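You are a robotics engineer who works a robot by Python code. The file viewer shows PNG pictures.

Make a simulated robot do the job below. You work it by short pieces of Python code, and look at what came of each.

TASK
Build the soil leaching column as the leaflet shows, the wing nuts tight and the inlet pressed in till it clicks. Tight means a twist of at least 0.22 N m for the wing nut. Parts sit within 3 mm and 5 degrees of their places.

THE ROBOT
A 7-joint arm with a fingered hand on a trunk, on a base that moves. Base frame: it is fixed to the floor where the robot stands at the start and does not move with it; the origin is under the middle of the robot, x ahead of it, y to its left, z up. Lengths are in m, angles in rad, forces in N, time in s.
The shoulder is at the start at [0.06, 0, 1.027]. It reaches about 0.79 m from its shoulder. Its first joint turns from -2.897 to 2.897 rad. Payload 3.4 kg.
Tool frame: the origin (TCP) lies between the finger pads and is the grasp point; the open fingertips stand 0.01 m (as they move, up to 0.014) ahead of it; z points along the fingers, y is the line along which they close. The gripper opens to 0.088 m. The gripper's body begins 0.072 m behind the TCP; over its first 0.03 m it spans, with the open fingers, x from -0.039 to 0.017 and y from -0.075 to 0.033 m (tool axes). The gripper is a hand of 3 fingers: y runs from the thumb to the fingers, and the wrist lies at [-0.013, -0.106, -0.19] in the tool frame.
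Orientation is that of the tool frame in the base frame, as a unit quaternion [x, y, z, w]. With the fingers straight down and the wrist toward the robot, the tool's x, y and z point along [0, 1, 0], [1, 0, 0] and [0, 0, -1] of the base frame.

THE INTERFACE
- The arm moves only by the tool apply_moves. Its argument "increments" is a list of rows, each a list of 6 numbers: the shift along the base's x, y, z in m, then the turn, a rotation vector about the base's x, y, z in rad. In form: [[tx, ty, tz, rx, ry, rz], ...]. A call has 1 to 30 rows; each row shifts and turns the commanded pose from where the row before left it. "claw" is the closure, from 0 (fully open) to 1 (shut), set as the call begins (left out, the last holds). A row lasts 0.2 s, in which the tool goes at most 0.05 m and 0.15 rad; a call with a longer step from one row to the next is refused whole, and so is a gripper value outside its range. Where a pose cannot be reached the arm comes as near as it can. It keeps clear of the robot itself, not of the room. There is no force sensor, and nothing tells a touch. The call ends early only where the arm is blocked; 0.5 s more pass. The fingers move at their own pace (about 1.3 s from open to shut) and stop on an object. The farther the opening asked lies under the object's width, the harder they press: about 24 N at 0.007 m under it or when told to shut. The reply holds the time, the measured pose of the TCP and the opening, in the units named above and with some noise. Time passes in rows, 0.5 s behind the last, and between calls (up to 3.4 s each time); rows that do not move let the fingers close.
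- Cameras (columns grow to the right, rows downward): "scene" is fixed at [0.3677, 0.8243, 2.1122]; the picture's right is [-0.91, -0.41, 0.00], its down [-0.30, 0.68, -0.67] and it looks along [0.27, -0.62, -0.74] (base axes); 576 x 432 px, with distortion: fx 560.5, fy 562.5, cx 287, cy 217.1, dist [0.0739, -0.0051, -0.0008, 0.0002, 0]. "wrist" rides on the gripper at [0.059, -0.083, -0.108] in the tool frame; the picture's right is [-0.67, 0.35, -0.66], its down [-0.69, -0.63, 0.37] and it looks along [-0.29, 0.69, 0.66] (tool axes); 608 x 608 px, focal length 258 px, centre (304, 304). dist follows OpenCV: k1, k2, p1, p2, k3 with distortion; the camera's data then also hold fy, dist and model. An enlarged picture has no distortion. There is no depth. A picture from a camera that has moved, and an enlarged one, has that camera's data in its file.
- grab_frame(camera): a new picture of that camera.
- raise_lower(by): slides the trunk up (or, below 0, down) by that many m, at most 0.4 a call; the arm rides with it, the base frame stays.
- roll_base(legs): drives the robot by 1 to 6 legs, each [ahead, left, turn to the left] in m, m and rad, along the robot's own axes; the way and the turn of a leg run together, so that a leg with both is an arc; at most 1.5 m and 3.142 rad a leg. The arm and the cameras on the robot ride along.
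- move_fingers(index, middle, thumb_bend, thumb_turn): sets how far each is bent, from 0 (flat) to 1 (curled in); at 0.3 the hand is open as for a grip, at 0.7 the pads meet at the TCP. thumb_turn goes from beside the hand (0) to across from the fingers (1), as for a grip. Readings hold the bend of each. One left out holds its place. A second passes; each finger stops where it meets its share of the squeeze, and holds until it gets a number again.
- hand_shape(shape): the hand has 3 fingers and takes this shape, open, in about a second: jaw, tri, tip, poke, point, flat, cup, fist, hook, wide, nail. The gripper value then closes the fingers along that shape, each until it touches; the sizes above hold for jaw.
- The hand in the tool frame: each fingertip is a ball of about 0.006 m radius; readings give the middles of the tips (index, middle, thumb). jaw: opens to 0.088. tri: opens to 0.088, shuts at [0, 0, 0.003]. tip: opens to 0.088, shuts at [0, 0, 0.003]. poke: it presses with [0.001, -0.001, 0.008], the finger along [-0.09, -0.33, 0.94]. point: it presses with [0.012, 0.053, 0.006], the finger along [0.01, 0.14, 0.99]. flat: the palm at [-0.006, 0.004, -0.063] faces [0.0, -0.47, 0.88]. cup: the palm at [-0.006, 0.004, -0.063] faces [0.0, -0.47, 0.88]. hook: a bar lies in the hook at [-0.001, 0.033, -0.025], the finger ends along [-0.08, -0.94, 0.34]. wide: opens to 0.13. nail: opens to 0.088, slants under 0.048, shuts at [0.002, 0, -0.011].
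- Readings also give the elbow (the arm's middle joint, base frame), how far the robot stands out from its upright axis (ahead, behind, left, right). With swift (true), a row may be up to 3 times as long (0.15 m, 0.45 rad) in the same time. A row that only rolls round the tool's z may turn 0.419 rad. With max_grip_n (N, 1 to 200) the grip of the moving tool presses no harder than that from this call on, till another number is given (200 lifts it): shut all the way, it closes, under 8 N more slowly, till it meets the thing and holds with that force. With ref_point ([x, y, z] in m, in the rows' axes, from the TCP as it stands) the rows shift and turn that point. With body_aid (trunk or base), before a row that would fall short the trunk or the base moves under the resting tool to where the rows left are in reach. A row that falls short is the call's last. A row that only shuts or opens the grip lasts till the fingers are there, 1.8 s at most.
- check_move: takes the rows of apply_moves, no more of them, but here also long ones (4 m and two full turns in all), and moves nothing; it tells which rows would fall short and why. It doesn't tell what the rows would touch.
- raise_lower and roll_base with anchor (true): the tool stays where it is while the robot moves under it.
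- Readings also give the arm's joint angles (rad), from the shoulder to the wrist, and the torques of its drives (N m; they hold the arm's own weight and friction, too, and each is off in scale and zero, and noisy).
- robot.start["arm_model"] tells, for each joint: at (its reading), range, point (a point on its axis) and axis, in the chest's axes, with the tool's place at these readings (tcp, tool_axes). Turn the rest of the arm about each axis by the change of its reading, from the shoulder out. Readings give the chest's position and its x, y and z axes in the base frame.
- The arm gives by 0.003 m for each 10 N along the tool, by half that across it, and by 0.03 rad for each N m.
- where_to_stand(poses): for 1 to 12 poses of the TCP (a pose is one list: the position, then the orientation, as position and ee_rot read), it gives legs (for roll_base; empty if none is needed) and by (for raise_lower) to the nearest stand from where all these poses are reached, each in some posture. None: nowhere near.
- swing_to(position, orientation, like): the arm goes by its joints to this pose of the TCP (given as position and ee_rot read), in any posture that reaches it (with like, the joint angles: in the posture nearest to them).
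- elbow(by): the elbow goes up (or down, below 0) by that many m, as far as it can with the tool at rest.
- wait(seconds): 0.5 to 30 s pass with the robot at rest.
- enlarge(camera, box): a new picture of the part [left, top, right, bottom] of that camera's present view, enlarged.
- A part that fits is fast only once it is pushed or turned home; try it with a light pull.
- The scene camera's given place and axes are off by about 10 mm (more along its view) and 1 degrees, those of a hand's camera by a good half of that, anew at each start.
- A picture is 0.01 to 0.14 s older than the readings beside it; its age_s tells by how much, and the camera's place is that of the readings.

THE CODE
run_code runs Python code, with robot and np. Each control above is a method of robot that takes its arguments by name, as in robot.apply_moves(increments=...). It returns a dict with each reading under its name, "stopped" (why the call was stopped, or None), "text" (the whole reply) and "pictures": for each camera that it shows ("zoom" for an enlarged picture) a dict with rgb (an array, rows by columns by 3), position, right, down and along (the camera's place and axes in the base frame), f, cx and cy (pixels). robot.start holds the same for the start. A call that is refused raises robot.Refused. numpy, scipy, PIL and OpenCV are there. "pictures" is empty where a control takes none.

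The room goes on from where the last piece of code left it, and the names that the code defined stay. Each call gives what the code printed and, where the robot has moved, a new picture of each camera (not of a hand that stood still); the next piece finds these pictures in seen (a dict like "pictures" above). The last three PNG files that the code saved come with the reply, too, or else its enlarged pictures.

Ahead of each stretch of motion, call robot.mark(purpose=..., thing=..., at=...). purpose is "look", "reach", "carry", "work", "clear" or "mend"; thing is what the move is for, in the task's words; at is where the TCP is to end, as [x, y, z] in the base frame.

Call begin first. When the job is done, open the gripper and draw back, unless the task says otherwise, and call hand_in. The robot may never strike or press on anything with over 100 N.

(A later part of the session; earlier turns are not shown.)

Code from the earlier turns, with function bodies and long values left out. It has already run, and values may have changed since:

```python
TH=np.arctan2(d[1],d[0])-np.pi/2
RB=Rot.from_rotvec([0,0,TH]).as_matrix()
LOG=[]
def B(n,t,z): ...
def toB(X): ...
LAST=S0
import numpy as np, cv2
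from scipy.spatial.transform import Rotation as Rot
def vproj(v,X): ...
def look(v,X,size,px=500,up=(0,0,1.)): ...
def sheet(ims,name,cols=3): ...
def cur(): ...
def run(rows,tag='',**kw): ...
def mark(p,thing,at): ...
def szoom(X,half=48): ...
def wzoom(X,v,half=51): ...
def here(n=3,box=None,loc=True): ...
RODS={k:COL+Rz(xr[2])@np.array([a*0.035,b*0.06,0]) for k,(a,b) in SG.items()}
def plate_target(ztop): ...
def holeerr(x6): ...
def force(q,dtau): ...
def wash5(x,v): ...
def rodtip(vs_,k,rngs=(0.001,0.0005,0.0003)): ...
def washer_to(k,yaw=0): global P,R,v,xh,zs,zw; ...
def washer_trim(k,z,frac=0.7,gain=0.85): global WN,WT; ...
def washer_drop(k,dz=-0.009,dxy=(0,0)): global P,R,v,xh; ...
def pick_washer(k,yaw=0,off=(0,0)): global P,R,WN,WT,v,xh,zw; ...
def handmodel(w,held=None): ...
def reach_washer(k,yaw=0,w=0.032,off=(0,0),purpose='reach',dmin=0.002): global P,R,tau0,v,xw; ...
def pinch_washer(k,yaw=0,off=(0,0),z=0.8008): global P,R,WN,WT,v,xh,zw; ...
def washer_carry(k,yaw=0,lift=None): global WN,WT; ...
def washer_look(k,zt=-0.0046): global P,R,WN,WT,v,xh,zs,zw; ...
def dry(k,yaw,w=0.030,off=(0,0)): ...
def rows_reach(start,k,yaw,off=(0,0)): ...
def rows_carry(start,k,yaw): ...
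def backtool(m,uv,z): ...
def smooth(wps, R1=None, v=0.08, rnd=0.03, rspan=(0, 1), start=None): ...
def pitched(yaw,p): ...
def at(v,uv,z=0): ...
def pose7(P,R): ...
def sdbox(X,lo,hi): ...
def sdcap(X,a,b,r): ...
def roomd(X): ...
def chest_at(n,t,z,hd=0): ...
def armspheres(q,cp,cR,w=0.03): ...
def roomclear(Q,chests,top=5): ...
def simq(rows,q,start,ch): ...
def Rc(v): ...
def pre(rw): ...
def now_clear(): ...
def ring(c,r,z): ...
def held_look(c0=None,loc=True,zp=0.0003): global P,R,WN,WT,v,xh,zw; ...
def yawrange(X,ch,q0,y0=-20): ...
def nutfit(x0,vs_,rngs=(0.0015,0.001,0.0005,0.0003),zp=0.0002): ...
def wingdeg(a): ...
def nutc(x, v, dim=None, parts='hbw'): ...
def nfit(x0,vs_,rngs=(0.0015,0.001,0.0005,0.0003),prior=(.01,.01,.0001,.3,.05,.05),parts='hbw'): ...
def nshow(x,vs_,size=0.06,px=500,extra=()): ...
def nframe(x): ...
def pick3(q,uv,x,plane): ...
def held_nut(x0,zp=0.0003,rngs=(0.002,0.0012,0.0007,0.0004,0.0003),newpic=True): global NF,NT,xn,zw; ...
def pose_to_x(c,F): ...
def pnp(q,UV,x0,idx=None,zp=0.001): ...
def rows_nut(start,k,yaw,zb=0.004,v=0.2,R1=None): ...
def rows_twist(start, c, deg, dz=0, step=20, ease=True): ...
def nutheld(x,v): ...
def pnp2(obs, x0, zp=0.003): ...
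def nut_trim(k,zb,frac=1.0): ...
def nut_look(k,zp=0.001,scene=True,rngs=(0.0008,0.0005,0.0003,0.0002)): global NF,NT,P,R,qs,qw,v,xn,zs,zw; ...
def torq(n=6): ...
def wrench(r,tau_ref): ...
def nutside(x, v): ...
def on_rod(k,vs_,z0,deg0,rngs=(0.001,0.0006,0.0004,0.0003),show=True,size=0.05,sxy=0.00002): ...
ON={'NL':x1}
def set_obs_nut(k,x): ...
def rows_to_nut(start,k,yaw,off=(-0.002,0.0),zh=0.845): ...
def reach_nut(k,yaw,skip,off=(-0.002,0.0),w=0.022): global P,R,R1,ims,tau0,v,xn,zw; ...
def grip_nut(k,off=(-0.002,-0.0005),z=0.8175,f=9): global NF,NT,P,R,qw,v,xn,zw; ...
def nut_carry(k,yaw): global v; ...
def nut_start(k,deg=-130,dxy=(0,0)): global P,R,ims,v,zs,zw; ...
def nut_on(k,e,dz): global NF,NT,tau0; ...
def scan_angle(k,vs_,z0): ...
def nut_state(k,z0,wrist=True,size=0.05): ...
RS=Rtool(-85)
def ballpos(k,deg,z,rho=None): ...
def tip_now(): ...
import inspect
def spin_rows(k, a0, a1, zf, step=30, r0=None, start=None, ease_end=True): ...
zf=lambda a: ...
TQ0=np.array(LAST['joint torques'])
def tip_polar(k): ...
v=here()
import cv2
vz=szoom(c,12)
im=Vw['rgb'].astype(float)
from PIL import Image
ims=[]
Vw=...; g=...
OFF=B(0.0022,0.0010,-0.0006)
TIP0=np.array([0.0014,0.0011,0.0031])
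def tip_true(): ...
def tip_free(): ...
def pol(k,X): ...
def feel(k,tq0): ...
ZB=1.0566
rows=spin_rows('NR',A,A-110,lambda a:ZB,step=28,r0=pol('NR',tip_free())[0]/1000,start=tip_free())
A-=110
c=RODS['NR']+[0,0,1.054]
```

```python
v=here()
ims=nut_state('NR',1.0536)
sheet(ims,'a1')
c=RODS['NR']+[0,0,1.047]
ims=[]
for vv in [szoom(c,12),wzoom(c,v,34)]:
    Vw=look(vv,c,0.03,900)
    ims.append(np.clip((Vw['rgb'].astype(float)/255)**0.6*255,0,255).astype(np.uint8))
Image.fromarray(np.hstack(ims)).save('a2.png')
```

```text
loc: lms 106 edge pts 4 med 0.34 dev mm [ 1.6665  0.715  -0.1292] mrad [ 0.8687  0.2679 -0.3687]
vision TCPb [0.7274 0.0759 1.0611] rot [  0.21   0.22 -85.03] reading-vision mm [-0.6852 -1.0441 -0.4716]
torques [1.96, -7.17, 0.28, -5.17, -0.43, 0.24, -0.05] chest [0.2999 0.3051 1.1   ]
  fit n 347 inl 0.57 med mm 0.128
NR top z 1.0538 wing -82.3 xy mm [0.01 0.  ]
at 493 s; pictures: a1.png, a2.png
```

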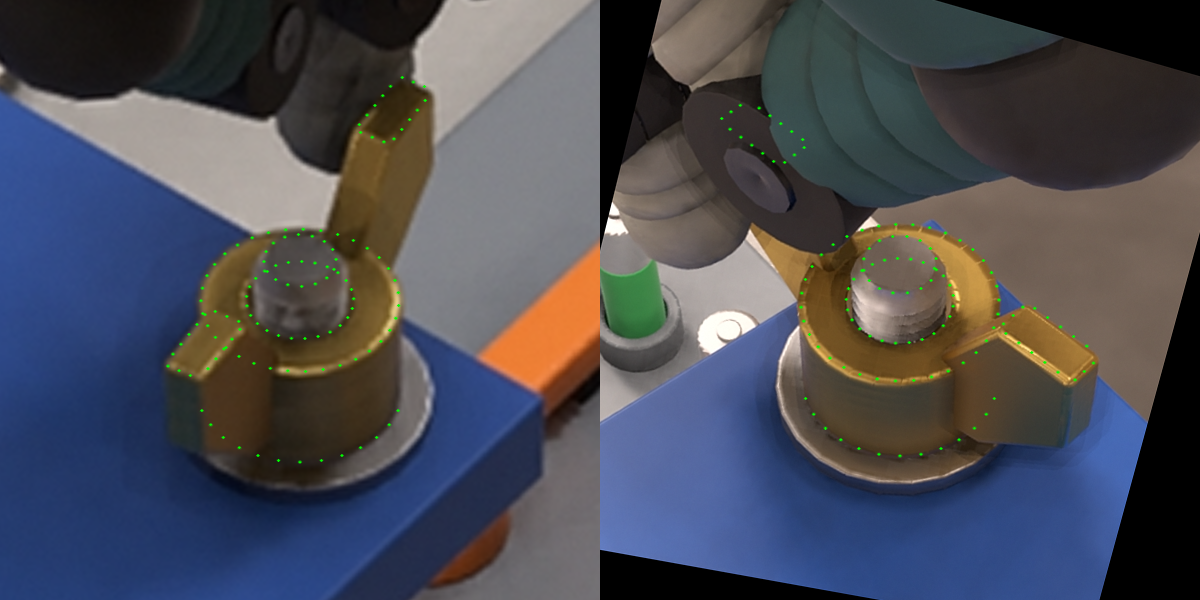

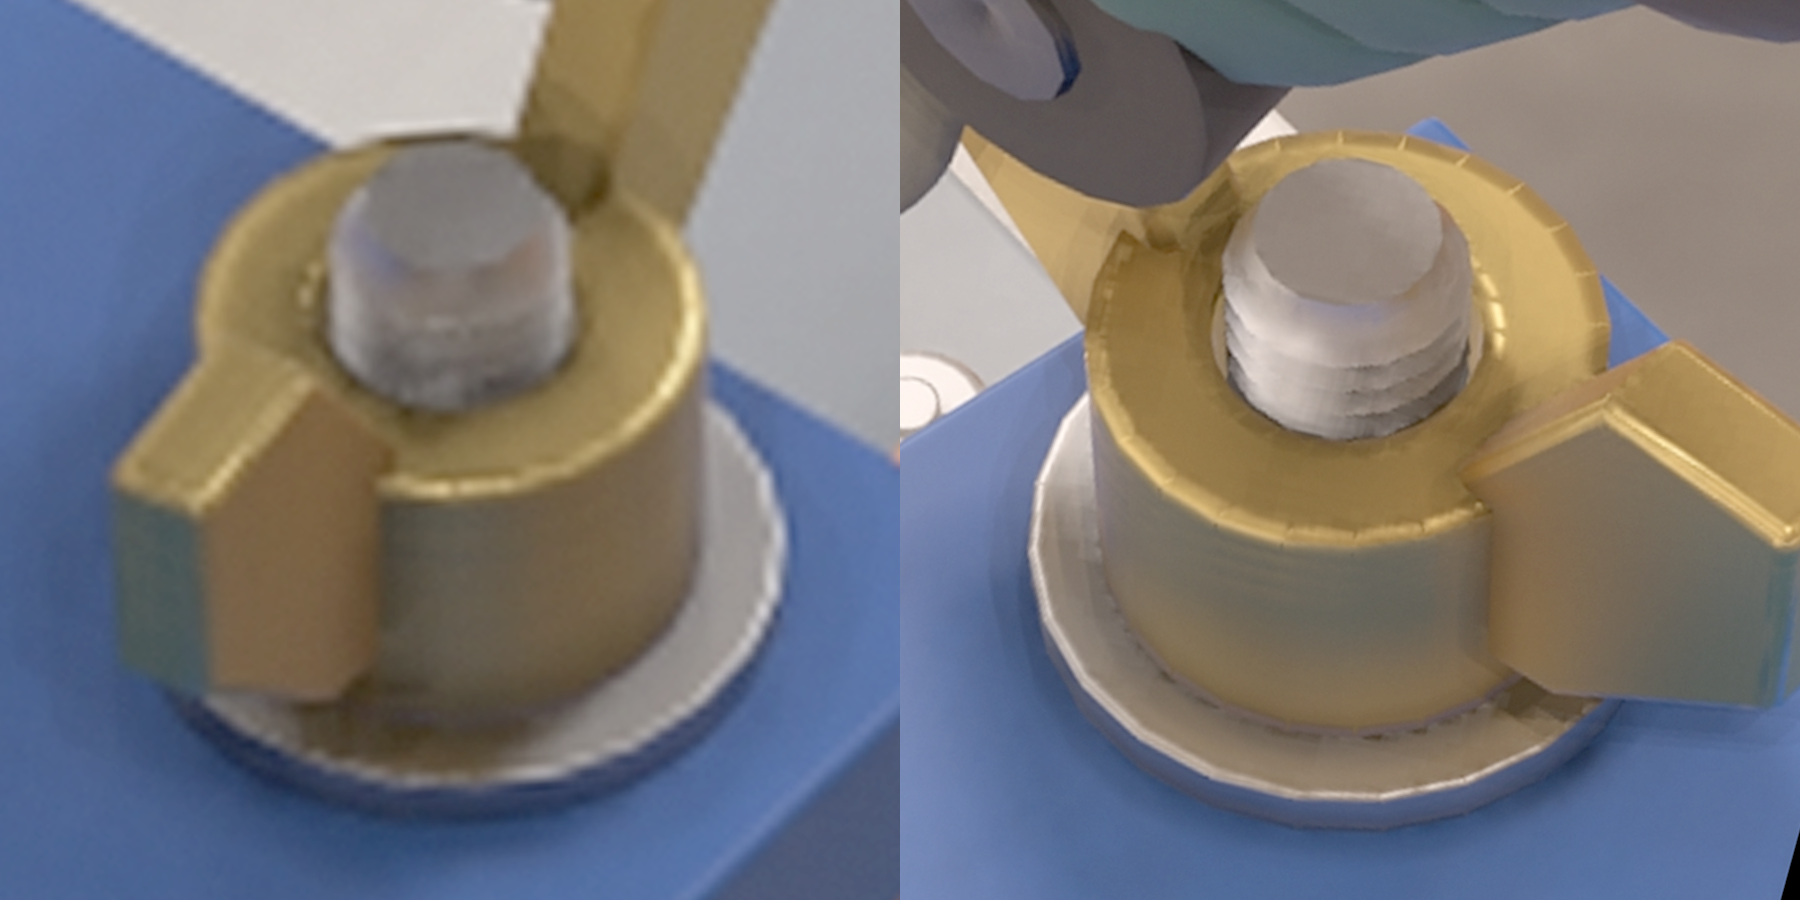

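```python
OFF=B(0.0013,0.0010,0.0)
def creep(k,A,step,n,tq0,lim,zb,rho=0.0172):
    for i in range(n):
        d=ballpos(k,A-step,zb,rho)-ballpos(k,A,zb,rho); A-=step
        r=robot.apply_moves(increments=[list(d)+[0,0,0]]); 
        global LAST
        LAST=r; LOG.append(('creep',{k_:v_ for k_,v_ in r.items() if k_ not in('pictures','text')}))
        F,T=feel(k,tq0)
        print('A %.0f'%A,'free',pol(k,tip_free()),'tip',pol(k,tip_true()),r['fingertips'][0],r['bend'][0],'F',F.round(1),'T %.3f'%T,r['joint torques'],r['stopped'],r['time_s'])
        if T>lim or r['stopped']: break
    return A
A=pol('NR',tip_free())[1]; print(A)
A=creep('NR',A,14,8,TQ0,0.17,ZB)
c=RODS['NR']+[0,0,1.054]
Image.fromarray(look(szoom(c,24),c,0.06,700)['rgb']).save('a1.png')
```

```text
-52.8
A -67 free [  18.9  -70.  1057.4] tip [  19.2  -69.1 1057.2] [0.0018, 0.0014, 0.0033] 0.7 F [ 4.4  0.  -2.8] T 0.079 [1.13, -6.96, 0.53, -5.42, -0.37, 0.32, -0.02] None 493.9
A -81 free [  18.1  -88.2 1057.7] tip [  22.8  -88.3 1057. ] [0.0011, 0.0058, 0.0038] 0.69 F [ 3.3 -0.5 -2.3] T 0.076 [1.05, -6.75, 0.78, -5.2, -0.25, 0.06, -0.02] None 494.8
A -95 free [  18.3  -95.  1056.7] tip [  19.1  -94.6 1057.4] [0.0014, 0.0019, 0.0024] 0.7 F [ 2.7 -1.5 -0.8] T 0.054 [-0.43, -5.76, 0.95, -5.06, -0.03, 0.1, -0.01] None 495.6
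A -109 free [  18.6 -106.3 1057.2] tip [  16.4 -107.  1057.3] [0.002, -0.001, 0.003] 0.72 F [ 2.4 -1.3 -1. ] T 0.044 [-0.14, -5.57, 0.93, -5.46, -0.08, 0.1, -0.05] None 496.6
A -123 free [  20.  -120.7 1057.3] tip [  14.5 -130.2 1060.4] [0.0028, -0.005, 0.0] 0.74 F [ 2.  -2.4 -1.6] T 0.044 [-0.47, -6.03, 1.44, -5.46, 0.07, -0.17, -0.04] None 497.5
A -137 free [  20.4 -134.4 1056.2] tip [  14.3 -153.3 1060.3] [0.0036, -0.0069, -0.001] 0.74 F [ 1.7 -1.8 -0.3] T 0.034 [-0.25, -5.28, 1.16, -5.16, 0.03, -0.04, -0.06] None 498.2
A -151 free [  20.6 -146.7 1057.3] tip [  16.  -168.6 1061.4] [0.0036, -0.0069, -0.001] 0.74 F [ 0.7 -1.8  0.4] T 0.031 [-0.61, -4.8, 0.97, -5.11, 0.09, -0.12, 0.0] None 499.1
A -165 free [  20.2 -159.6 1058.7] tip [  17.4  176.3 1062.8] [0.0036, -0.0069, -0.001] 0.75 F [-0.2 -1.6  0.3] T 0.028 [-0.27, -4.5, 0.95, -5.48, 0.02, -0.24, -0.02] None 500.0
at 500 s; pictures: scene, wrist, a1.png
```

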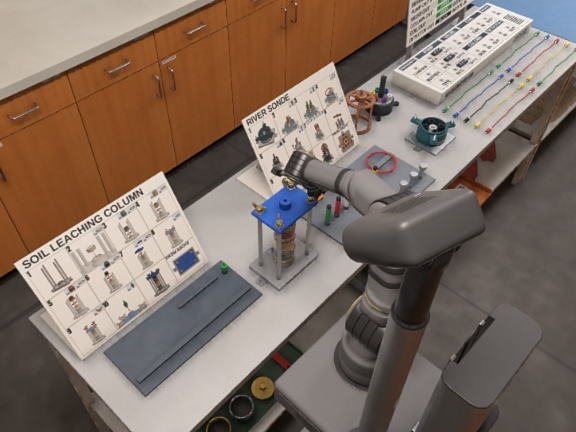

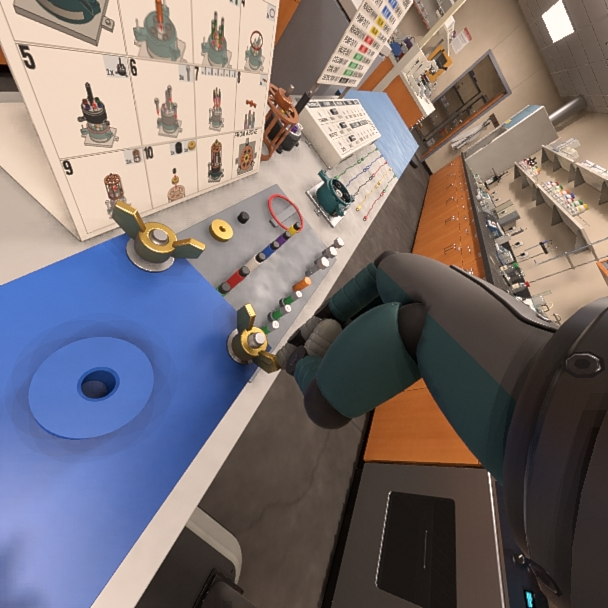

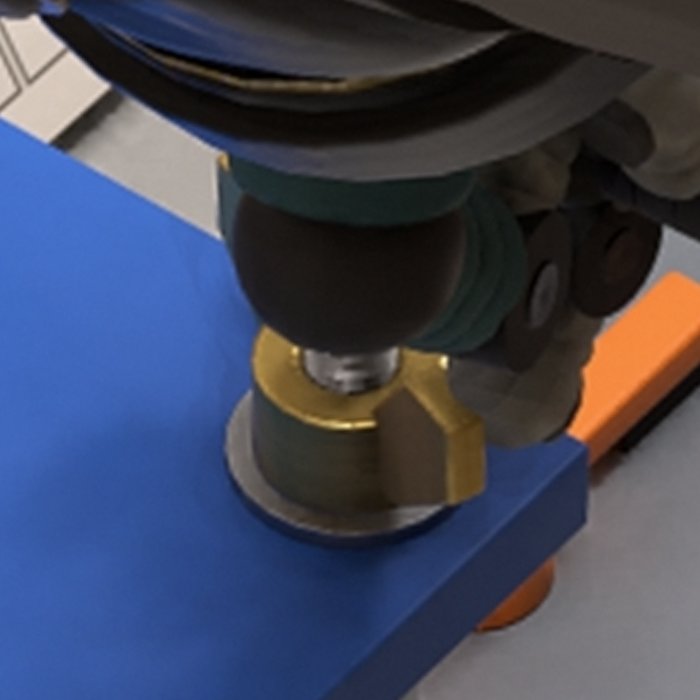

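```python
v=here()
ims=nut_state('NR',1.0533)
sheet(ims,'a1')
c=RODS['NR']+[0,0,1.047]
ims=[]
for vv in [szoom(c,12),wzoom(c,v,34)]:
    Vw=look(vv,c,0.03,900)
    ims.append(np.clip((Vw['rgb'].astype(float)/255)**0.6*255,0,255).astype(np.uint8))
Image.fromarray(np.hstack(ims)).save('a2.png')
```

```text
loc: lms 104 edge pts 2 med 0.32 dev mm [ 0.8554  1.237  -0.2292] mrad [ 0.2905  0.7609 -0.9409]
vision TCPb [0.7001 0.0832 1.0605] rot [  0.22   0.26 -85.08] reading-vision mm [-1.9548 -0.6708  1.2595]
torques [-0.27, -4.5, 0.95, -5.48, 0.02, -0.24, -0.02] chest [0.3002 0.3045 1.1008]
  fit n 347 inl 0.55 med mm 0.125
NR top z 1.0529 wing -21.4 xy mm [0.05 0.02]
at 500 s; pictures: a1.png, a2.png
```

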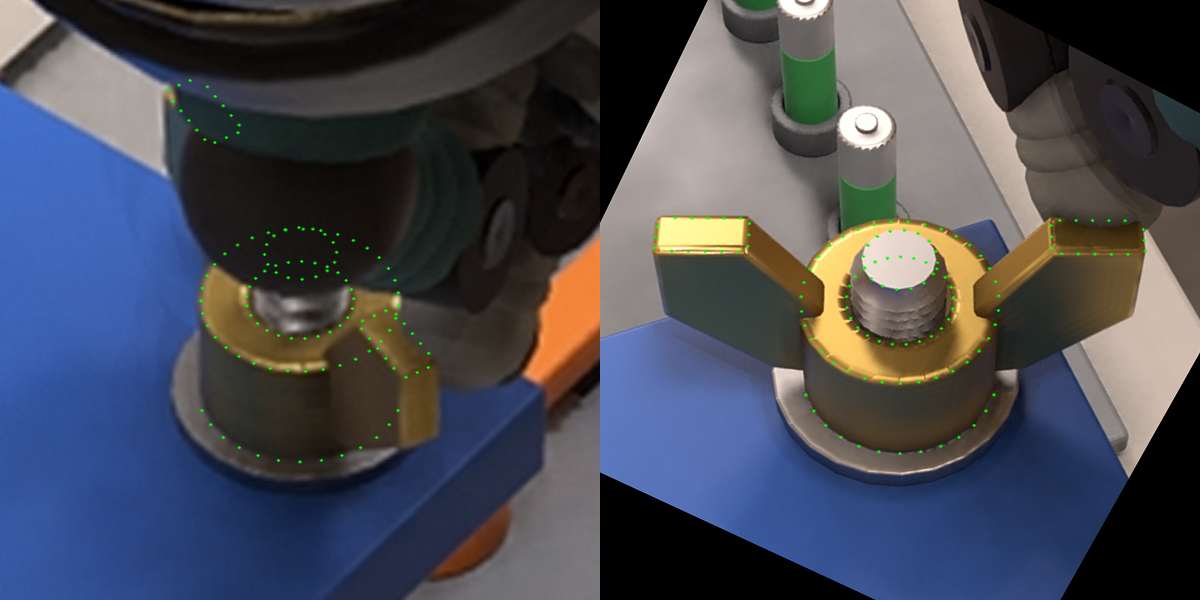

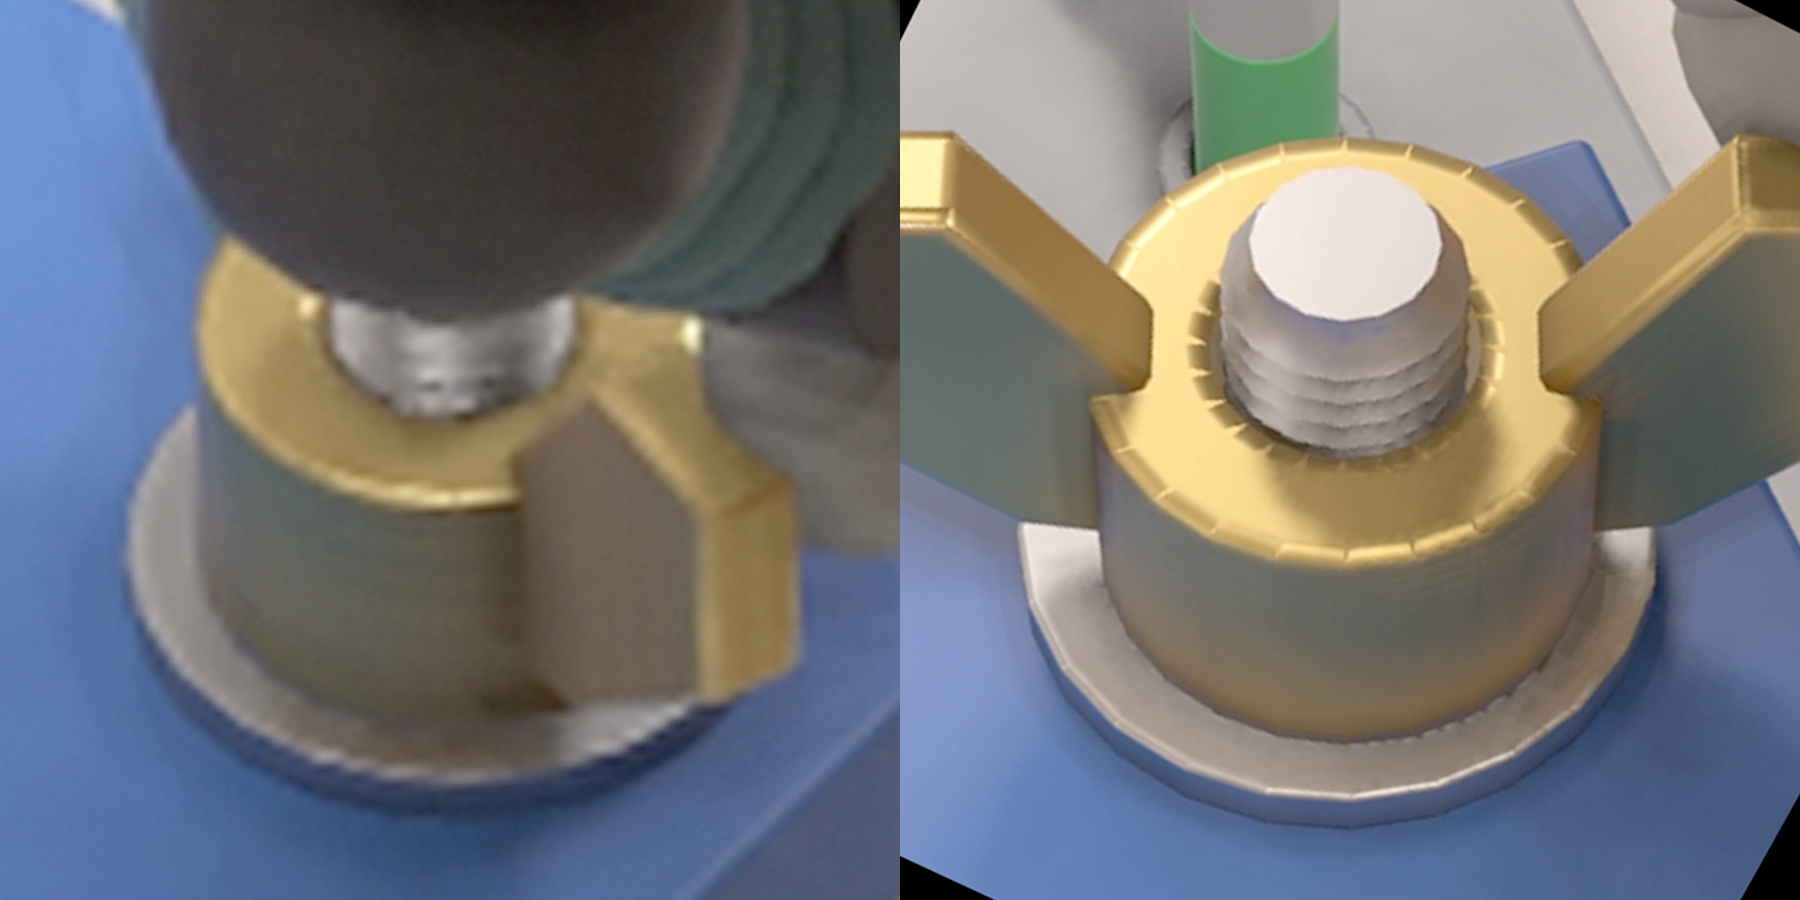

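```python
OFF=B(0.0017,0.0009,-0.0007)
def creep2(k,step,n,tq0,lim,zb,rho=0.0168):
    global LAST
    for i in range(n):
        p=pol(k,tip_free()); 
        X=ballpos(k,p[1]-step,p[2]/1000+np.clip(zb-p[2]/1000,-0.0015,0.0015),p[0]/1000+np.clip(0.6*(rho-p[0]/1000),-0.0015,0.0015))
        d=X-tip_free()
        r=robot.apply_moves(increments=[list(d)+[0,0,0]]); 
        LAST=r; LOG.append(('creep',{k_:v_ for k_,v_ in r.items() if k_ not in('pictures','text')}))
        F,T=feel(k,tq0)
        print('free',pol(k,tip_free()),'tip',pol(k,tip_true()),r['fingertips'][0],r['bend'][0],'F',F.round(1),'T %.3f'%T,r['joint torques'],r['stopped'],r['time_s'])
        if T>lim or r['stopped']: break
creep2('NR',13,7,TQ0,0.12,1.0550)
c=RODS['NR']+[0,0,1.054]
Image.fromarray(look(szoom(c,24),c,0.06,700)['rgb']).save('a1.png')
```

```text
free [  17.9 -168.2 1056.7] tip [  16.6  164.4 1060.8] [0.0036, -0.0069, -0.001] 0.74 F [-1.9 -2.5  1.6] T 0.048 [-2.02, -3.21, 1.02, -5.71, 0.14, -0.26, 0.03] None 500.6
free [  17.2  177.1 1055. ] tip [  18.1  150.2 1059.1] [0.0036, -0.0069, -0.001] 0.74 F [-2.7 -3.   2.5] T 0.071 [-2.42, -2.92, 1.19, -5.15, 0.19, -0.43, 0.09] None 501.2
free [  17.2  165.9 1054.3] tip [  19.6  141.  1058.4] [0.0036, -0.0069, -0.001] 0.74 F [-2.7 -2.5  1.1] T 0.072 [-2.28, -3.16, 1.05, -6.18, 0.02, -0.43, 0.12] None 502.0
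free [  16.5  149.7 1055. ] tip [  20.8  127.8 1059.1] [0.0036, -0.0069, -0.001] 0.74 F [-2.7 -3.  -0.8] T 0.082 [-2.03, -4.18, 1.36, -6.62, 0.03, -0.74, 0.15] None 502.8
free [  15.9  141.1 1056. ] tip [  21.2  121.  1060.1] [0.0036, -0.0069, -0.001] 0.74 F [-3.5 -3.4 -1.2] T 0.099 [-1.69, -4.25, 1.66, -6.75, 0.02, -0.97, 0.12] None 503.5
free [  18.2  132.4 1054.4] tip [  24.1  116.5 1058.5] [0.0036, -0.0069, -0.001] 0.75 F [-4.7 -3.3 -0.5] T 0.138 [-2.83, -3.34, 1.36, -7.25, -0.1, -0.99, 0.21] None 504.3
at 504 s; pictures: scene, wrist, a1.png
```

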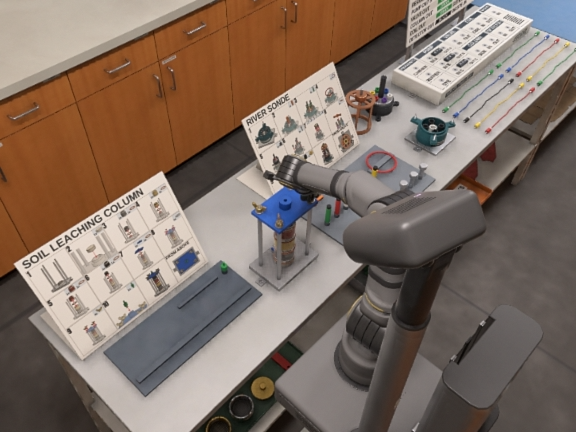

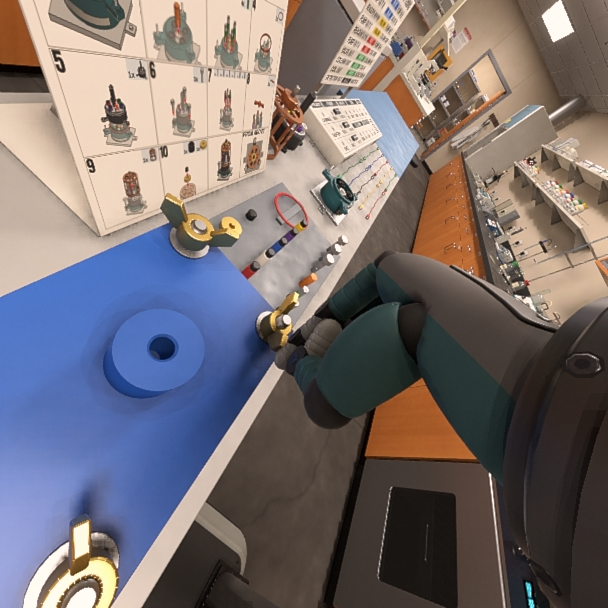

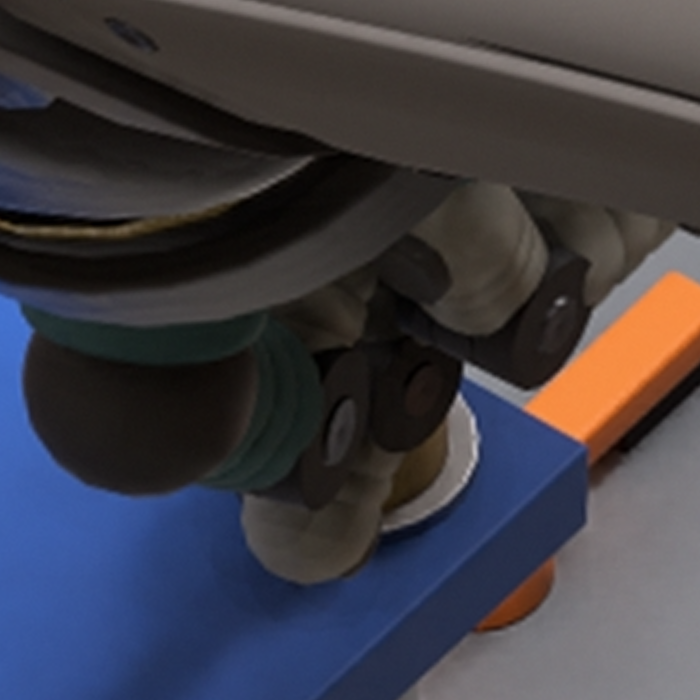

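```python
v=here()
ims=nut_state('NR',1.0529)
c=RODS['NR']+[0,0,1.055]
ims.append(look(wzoom(c,v,60),c,0.07,600))
sheet(ims,'a1') if isinstance(ims[0],np.ndarray) and False else None
Image.fromarray(np.hstack([i if isinstance(i,np.ndarray) else i['rgb'] for i in ims])).save('a1.png')
print(LAST['text'][:1500])
```

```text
loc: lms 105 edge pts 17 med 0.35 dev mm [1.3578 0.7155 0.5612] mrad [ 1.7882 -0.5024  0.437 ]
vision TCPb [0.7054 0.1039 1.0577] rot [  0.16   0.33 -85.17] reading-vision mm [-1.0135 -0.8282  0.4916]
torques [-2.83, -3.34, 1.36, -7.25, -0.1, -0.99, 0.21] chest [0.2987 0.3038 1.1005]
  fit n 258 inl 0.48 med mm 0.163
NR top z 1.0530 wing -71.7 xy mm [-0.04 -0.01]
time_s: 504.3
position: [0.7018, -0.1195, 1.0582]
ee_rot: [0.993, -0.114, 0.0, -0.003]
width: 0.0
shape: poke
bend: [0.75, 0.93, 1.0, 1.0]
fingertips: [[0.0036, -0.0069, -0.001], [-0.0073, -0.0029, -0.0392], [0.0049, -0.0027, -0.0341]]
joint angles: [1.522, 0.161, 1.328, 2.0, -0.899, 1.075, 1.691]
joint torques: [-2.83, -3.34, 1.36, -7.25, -0.1, -0.99, 0.21]
elbow: [0.4538, 0.1177, 1.3577]
joints allow a turn about the tool's z of: [1.745, -0.698]
trunk travel left (down, up): [-0.573, 0.017]
robot x, y, heading: [0.3777, 0.1936, -0.339]
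stands out: [0.474, 0.261, 0.268, 0.276]
chest position: [0.3779, 0.1967, 1.1005]
chest axes: [[0.944, -0.33, 0.0012], [0.33, 0.944, 0.0], [-0.0011, 0.0004, 1.0]]
at 504 s; pictures: a1.png
```

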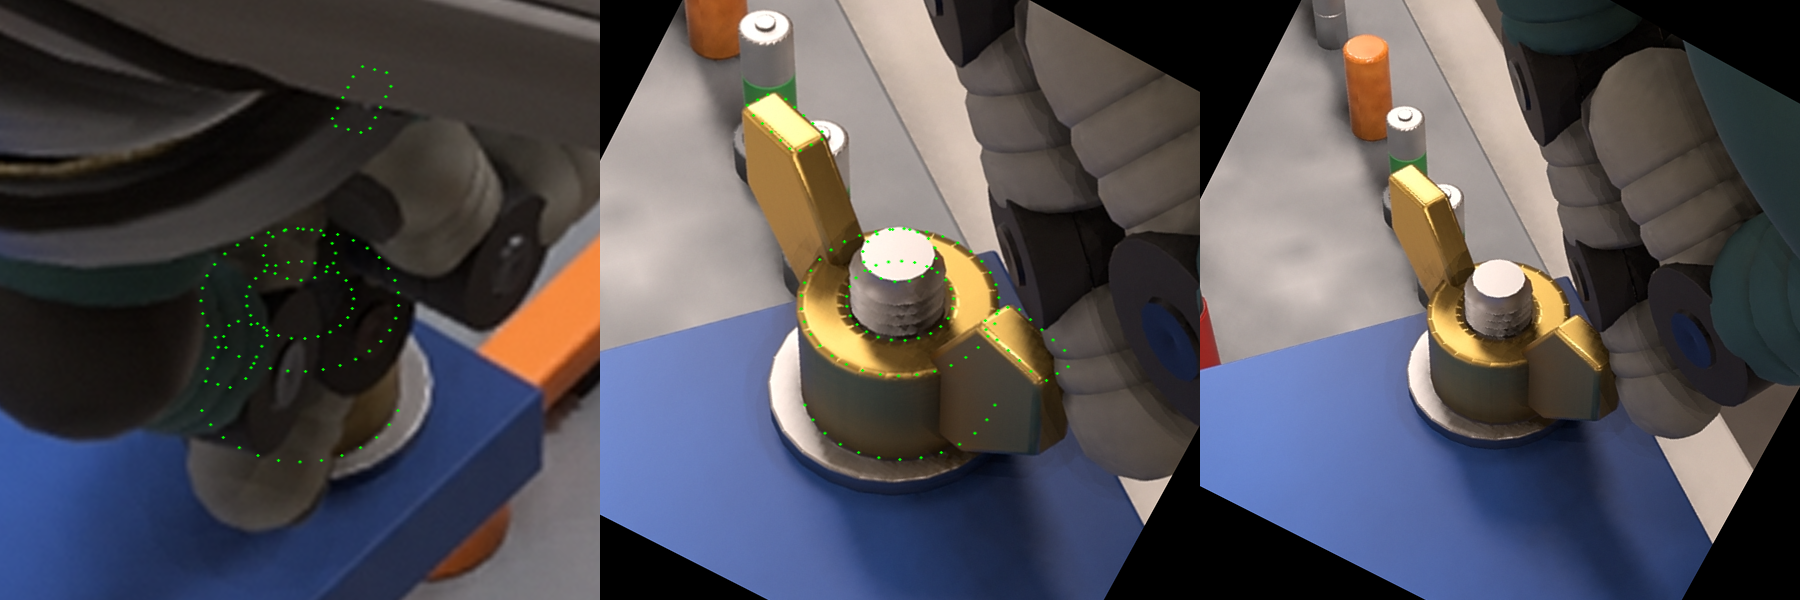

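```python
ON['NR'][3]=np.radians(-73)+TH
P,R=cur()
OFF=B(0.0015,0.0009,-0.0006)
tipoff=R@TIP0+OFF
goal=ballpos('FR',95,1.0598,0.0175)-tipoff
w1=P+B(-0.001,0.001,0.020); w2=goal.copy(); w2[2]=w1[2]
rows=smooth([w1,w2,goal],v=0.09,rnd=0.012)
rows=np.r_[rows,np.zeros((1,6))]
X=toB(P)+np.array([toB(x) for x in np.cumsum(rows[:,:3],0)]); print(X.round(4))
print(robot.check_move(increments=rows.tolist())['text'][:60])
mark('reach','wing nut',goal)
r=run(rows,'toFR')
print(LAST['fingertips'],LAST['bend'],pol('FR',tip_true()),pol('FR',tip_free()))
v=here()
ims=nut_state('FR',1.0566)
sheet(ims,'a1')
```

```text
[[0.7052 0.1041 1.0621]
 [0.7055 0.1046 1.0709]
 [0.7157 0.1052 1.0777]
 [0.7333 0.1057 1.0777]
 [0.751  0.1061 1.0777]
 [0.7686 0.1065 1.0777]
 [0.7814 0.1069 1.0756]
 [0.7852 0.107  1.0679]
 [0.7853 0.107  1.0635]
 [0.7853 0.107  1.0635]]
every row is in reach
fingertips at the last pose, as now be
toFR stop: None t 506.8 TCPb [0.7871 0.1081 1.0649] rot(deg) [  0.32   0.23 -85.11] w 0.0 q [1.049, 0.553, 1.119, 1.634, -1.171, 1.372, 1.789]
[[0.0029, 0.0006, 0.0025], [-0.0073, -0.0029, -0.0392], [0.0049, -0.0027, -0.0341]] [0.71, 0.93, 1.0, 1.0] [  19.2   84.9 1061.8] [  18.5   89.2 1061.2]
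loc: lms 111 edge pts 84 med 0.41 dev mm [ 1.6711  0.7346 -0.2113] mrad [ 1.3719  0.0413 -0.7758]
vision TCPb [0.7875 0.1095 1.0642] rot [  0.2    0.22 -85.05] reading-vision mm [-0.4183 -1.4134  0.6901]
torques [0.16, -9.34, 1.5, -5.0, -0.38, -0.1, 0.09] chest [0.2998 0.3034 1.1001]
  fit n 238 inl 0.55 med mm 0.127
FR top z 1.0567 wing 56.2 xy mm [-0.18  0.25]
at 507 s; pictures: scene, wrist, a1.png
```

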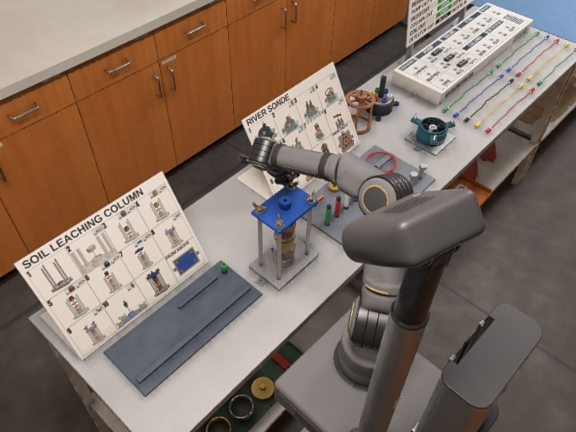

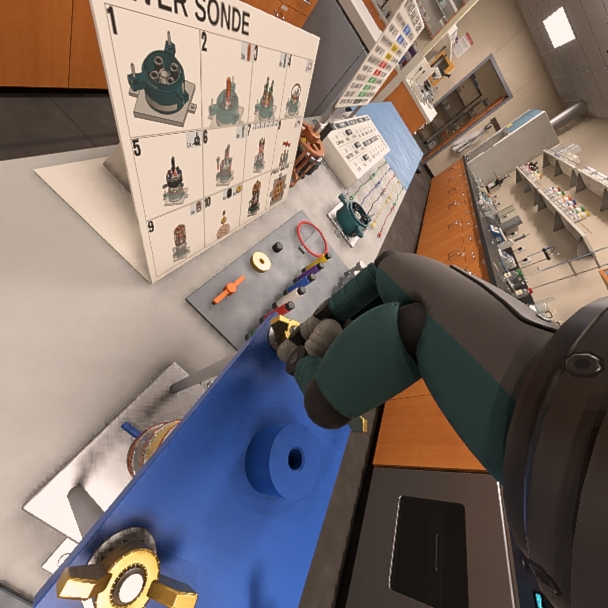

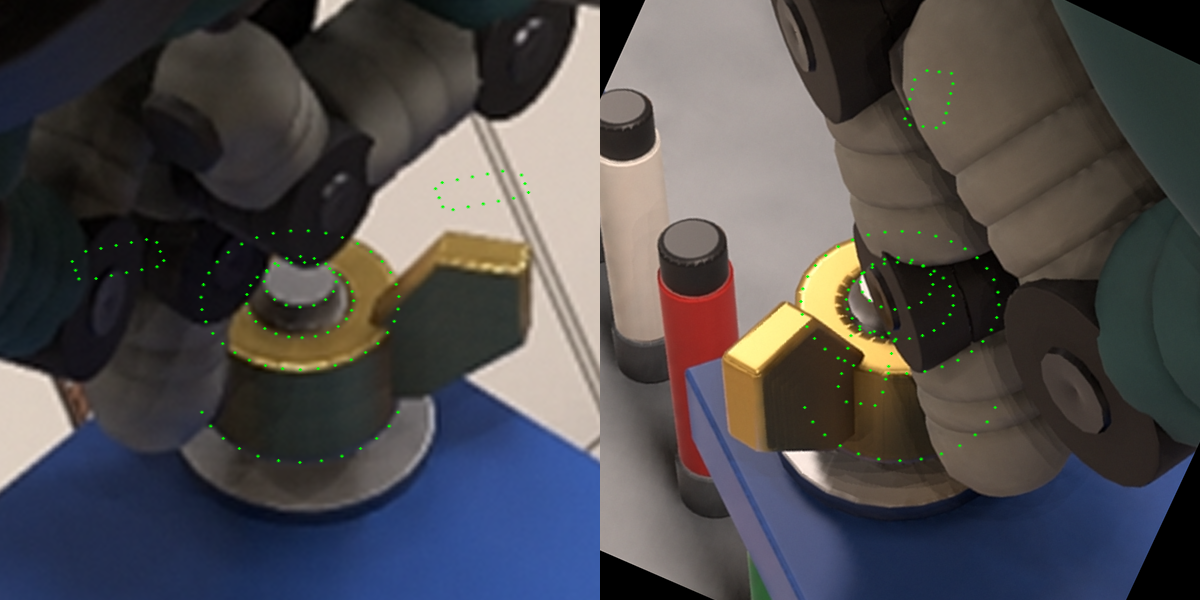

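```python
ON['FR'][3]=np.radians(27)+TH; ON['FR'][2]=1.0566
def ell(k,a,z,rn=0.0175,rt=0.0165): return RODS[k]+B(rn*np.cos(np.radians(a)),rt*np.sin(np.radians(a)),z)
def spin2(k,start,a1,ztop0,wing0,nmax=30):
    a0=pol(k,start)[1]
    while a0<wing0: a0+=360
    n=min(nmax,int(np.ceil((a0-a1)/30))+1); wg=np.ones(n); wg[0]=0.8; wg[-1]=0.45; wg[-2]=0.85
    an=a0+(a1-a0)*np.cumsum(wg)/wg.sum()
    pts=[start]+[ell(k,a,ztop0+0.0028+min(0,a-wing0-26)/360*0.00125) for a in an]
    d=np.diff(np.array(pts),axis=0); print('a0',a0,'step',(a0-a1)/wg.sum(),n)
    return np.c_[d,np.zeros((len(d),3))]
P,R=cur()
start=B(0.7875,0.1095,1.0642)+R@TIP0
rows=spin2('FR',start,185-1080,1.0566,27)
print(robot.check_move(increments=rows.tolist())['text'][:30])
TQ1=np.array(LAST['joint torques'])
mark('work','wing nut',P+rows[:,:3].sum(0))
r=run(rows,'spinFR')
print(LAST['fingertips'][0],pol('FR',tip_true()),pol('FR',tip_free()),feel('FR',TQ1))
v=here()
ims=nut_state('FR',1.0533)
sheet(ims,'a1')
```

```text
a0 92.5 step 33.934707903780065 30
every row is in reach
fingerti
spinFR stop: stopped in row 14: the arm was blocked; the commanded pose is now the measured one t 510.7 TCPb [0.7774 0.0946 1.0609] rot(deg) [ -1.01   1.83 -86.95] w 0.0 q [1.035, 0.553, 1.068, 1.62, -1.152, 1.382, 1.766]
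time_s: 510.7
position: [0.7686, -0.1501, 1.0609]
ee_rot: [0.991, -0.13, -0.015, -0.007]
width: 0.0
shape: poke
bend: [0.71, 0.93, 1.0, 1.0]
fingertips: [[0.0017, 0.0, 0.0028], [-0.0073, -0.0029, -0.0392], [0.0049, -0.0027, -0.0341]]
joint angles: [1.035, 0.553, 1.068, 1.62, -1.152, 1.382, 1.766]
joint torques: [-2.53, -9.8, 2.97, -5.64, -0.09, -1.17, 0.13]
elbow: [0.4936, 0.0365, 1.3112]
joints allow a turn about the tool's z of: [1.047, -3.142]
trunk travel left (down, up): [-0.574, 0.016]
robot x, y, heading: [0.3771, 0.1938, -0.339]
stands out: [0.554, 0.261, 0.268, 0.276]
chest position: [0.3777, 0.1969, 1.1004]
chest axes: [[0.9438, -0.3305, 0.0014], [0.3305, 0.9438, 0.0002], [-0.0014, 0.0003, 1.0]]
stopped in row 14: the arm was blocked; the commanded pose is now the measured one
[0.0017, 0.0, 0.0028] [  11.2  146.6 1057.4] [  10.8  152.3 1057.1] (array([-2.7656, -4.602 , -2.0087]), np.float64(0.06001198391983399))
loc: lms 114 edge pts 72 med 0.39 dev mm [ 1.0586  1.4591 -0.8472] mrad [-0.6223  1.3613  0.7135]
vision TCPb [0.7775 0.0964 1.0599] rot [ -1.18   1.83 -86.82] reading-vision mm [-0.1435 -1.8094  0.9875]
torques [-2.53, -9.8, 2.97, -5.64, -0.09, -1.17, 0.13] chest [0.2984 0.3039 1.1004]
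  fit n 220 inl 0.35 med mm 0.243
FR top z 1.0536 wing -58.7 xy mm [0.   0.01]
at 511 s; pictures: scene, wrist, a1.png
```

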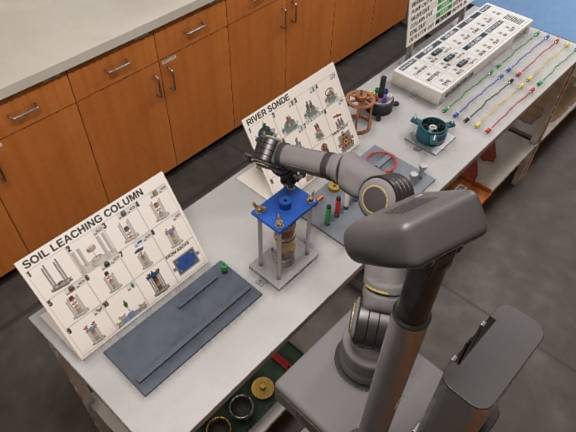

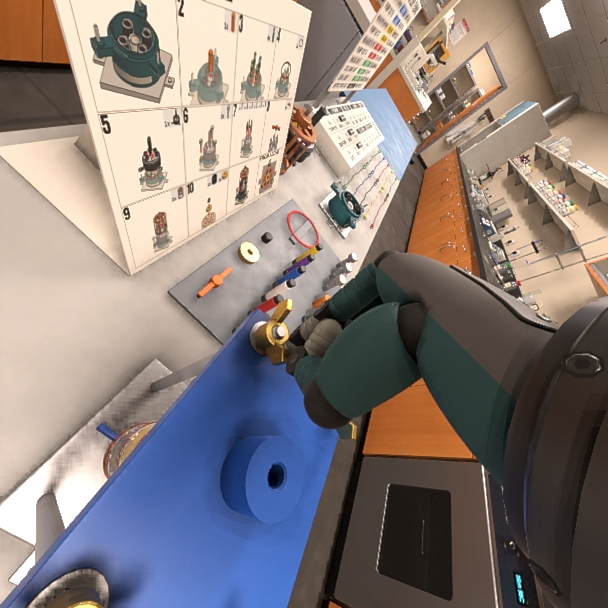

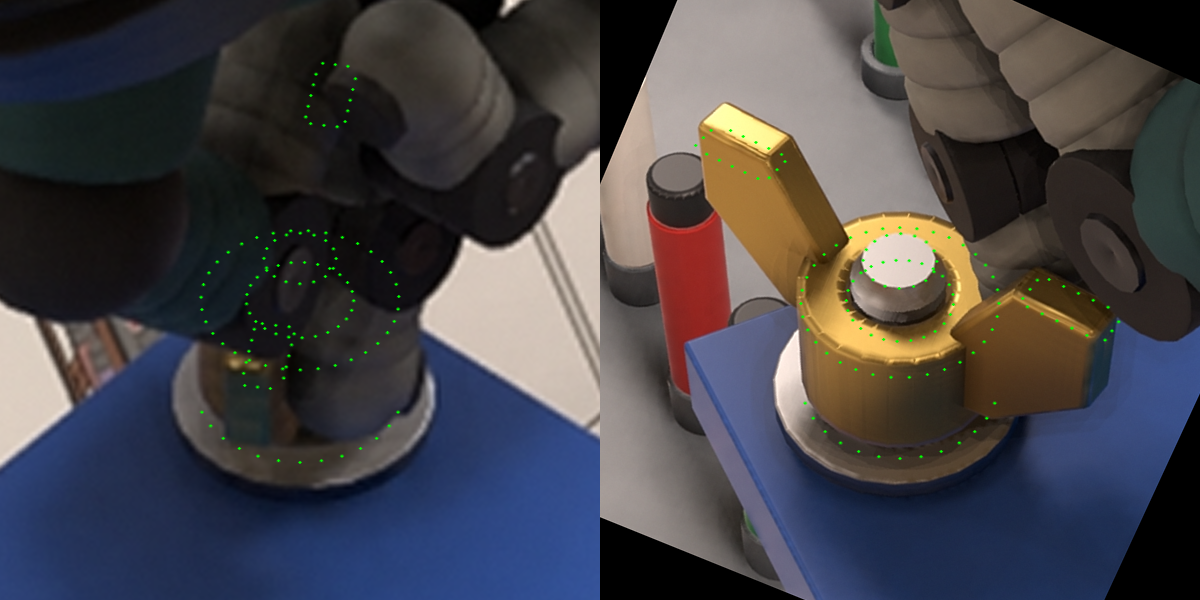

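```python
c=RODS['FR']+[0,0,1.0556]
x,ims=on_rod('FR',[wzoom(c,v,45)],1.0556,-58)
ON['FR']=x
ims2=[]
for kk,z,a in [('NL',1.0562,-38),('FL',1.0565,13.6),('NR',1.0529,-73)]:
    x,im_=on_rod(kk,[szoom(RODS[kk]+[0,0,z],30)],z,a); ims2+=im_
c=B(0.755,0.15,0.93)
big=look(szoom(c,70),c,0.36,600)
Image.fromarray(np.vstack([np.hstack([ims[0],big['rgb'],look(wzoom(RODS['FR']+[0,0,1.06],v,60),RODS['FR']+[0,0,1.06],0.07,600)['rgb']]),np.hstack(ims2)])).save('a1.png')
```

```text
fit n 181 inl 0.66 med mm 0.091
FR top z 1.0553 wing -61.6 xy mm [-0.32 -0.1 ]
  fit n 202 inl 0.59 med mm 0.127
NL top z 1.0560 wing -38.4 xy mm [0.05 0.02]
  fit n 208 inl 0.55 med mm 0.133
FL top z 1.0562 wing 15.2 xy mm [0.08 0.03]
  fit n 202 inl 0.58 med mm 0.132
NR top z 1.0530 wing -71.3 xy mm [0. 0.]
at 511 s; pictures: a1.png
```

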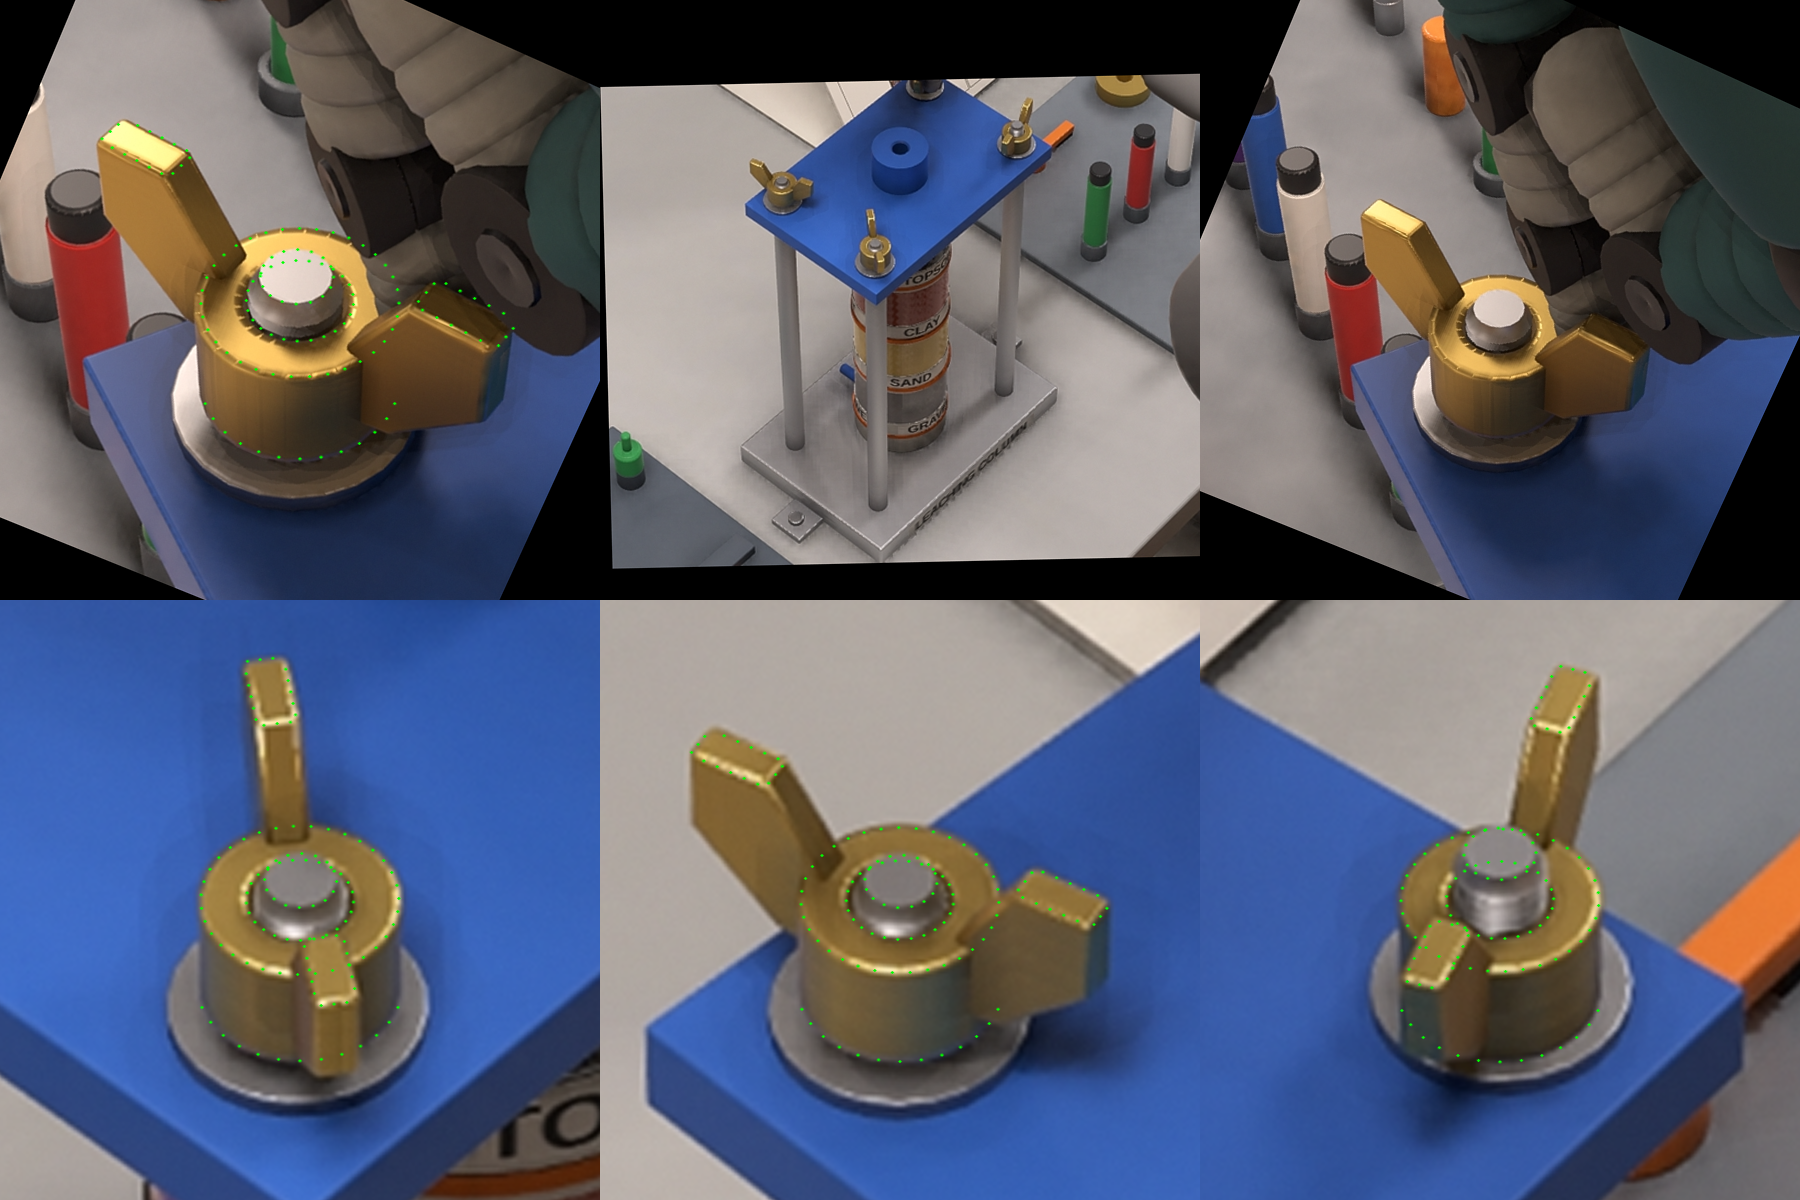

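```python
P,R=cur()
Rv=RB@Rot.from_rotvec(np.radians([0,0,0])).as_matrix()@RB.T
e=Rot.from_matrix(RS@R.T).as_rotvec(); print(np.degrees(toB(e)))
tipv=B(0.7775,0.0964,1.0599)+R@TIP0
OFF=B(0.0005,0.0015,-0.0008)
goal_tip=ballpos('FR',150,1.0588,0.0200)
dP=(goal_tip-RS@TIP0)-(tipv-R@TIP0)
rows=np.array([np.r_[dP*0.5,e*0.5],np.r_[dP*0.5,e*0.5]])
mark('mend','wing nut',P+dP)
r=run(rows,'out')
print(LAST['fingertips'][0],pol('FR',tip_true()),pol('FR',tip_free()),feel('FR',TQ1))
TQ2=np.array(LAST['joint torques'])
mark('work','wing nut',ballpos('FR',100,1.0588,0.02))
creep2('FR',16,3,TQ1,0.15,1.0588,rho=0.0195)
c=RODS['FR']+[0,0,1.056]
v=here()
Image.fromarray(np.hstack([look(szoom(c,24),c,0.06,700)['rgb'],look(wzoom(c,v,55),c,0.06,700)['rgb']])).save('a1.png')
```

```text
[-0.3274 -1.9474  1.83  ]
out stop: None t 511.7 TCPb [0.7701 0.1    1.0624] rot(deg) [ -0.15  -0.2  -84.75] w 0.0 q [1.11, 0.48, 1.107, 1.714, -1.129, 1.3, 1.775]
[0.0023, 0.0003, 0.002] [  20.7  144.8 1059.6] [  20.9  148.1 1058.5] (array([-0.591 ,  0.3036,  0.2133]), np.float64(0.0019137214870983774))
free [  21.1  136.6 1058.2] tip [  20.9  136.8 1058.7] [0.0015, 0.0013, 0.0026] 0.71 F [-1.7 -1.3 -0.5] T 0.044 [-1.21, -8.69, 1.69, -6.11, -0.4, -0.37, 0.06] None 512.5
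free [  20.4  117.9 1057.7] tip [  20.2  117.8 1058.2] [0.0015, 0.0013, 0.0026] 0.71 F [-1.9 -1.5 -1. ] T 0.049 [-1.01, -8.95, 1.79, -6.16, -0.43, -0.5, 0.13] None 513.3
free [  20.   100.2 1061. ] tip [  19.8  100.  1061.5] [0.0015, 0.0013, 0.0026] 0.71 F [-0.5 -1.8 -2.9] T 0.016 [-1.0, -10.21, 1.94, -6.31, -0.39, -0.42, 0.11] None 514.0
loc: lms 115 edge pts 92 med 0.46 dev mm [ 1.2975  1.1879 -0.9326] mrad [ 1.0315 -0.9385  0.8409]
vision TCPb [0.7847 0.1093 1.0637] rot [ -0.18   0.   -84.85] reading-vision mm [-0.439  -0.6244  1.2476]
torques [-1.0, -10.21, 1.94, -6.31, -0.39, -0.42, 0.11] chest [0.2996 0.3042 1.1001]
at 514 s; pictures: scene, wrist, a1.png
```

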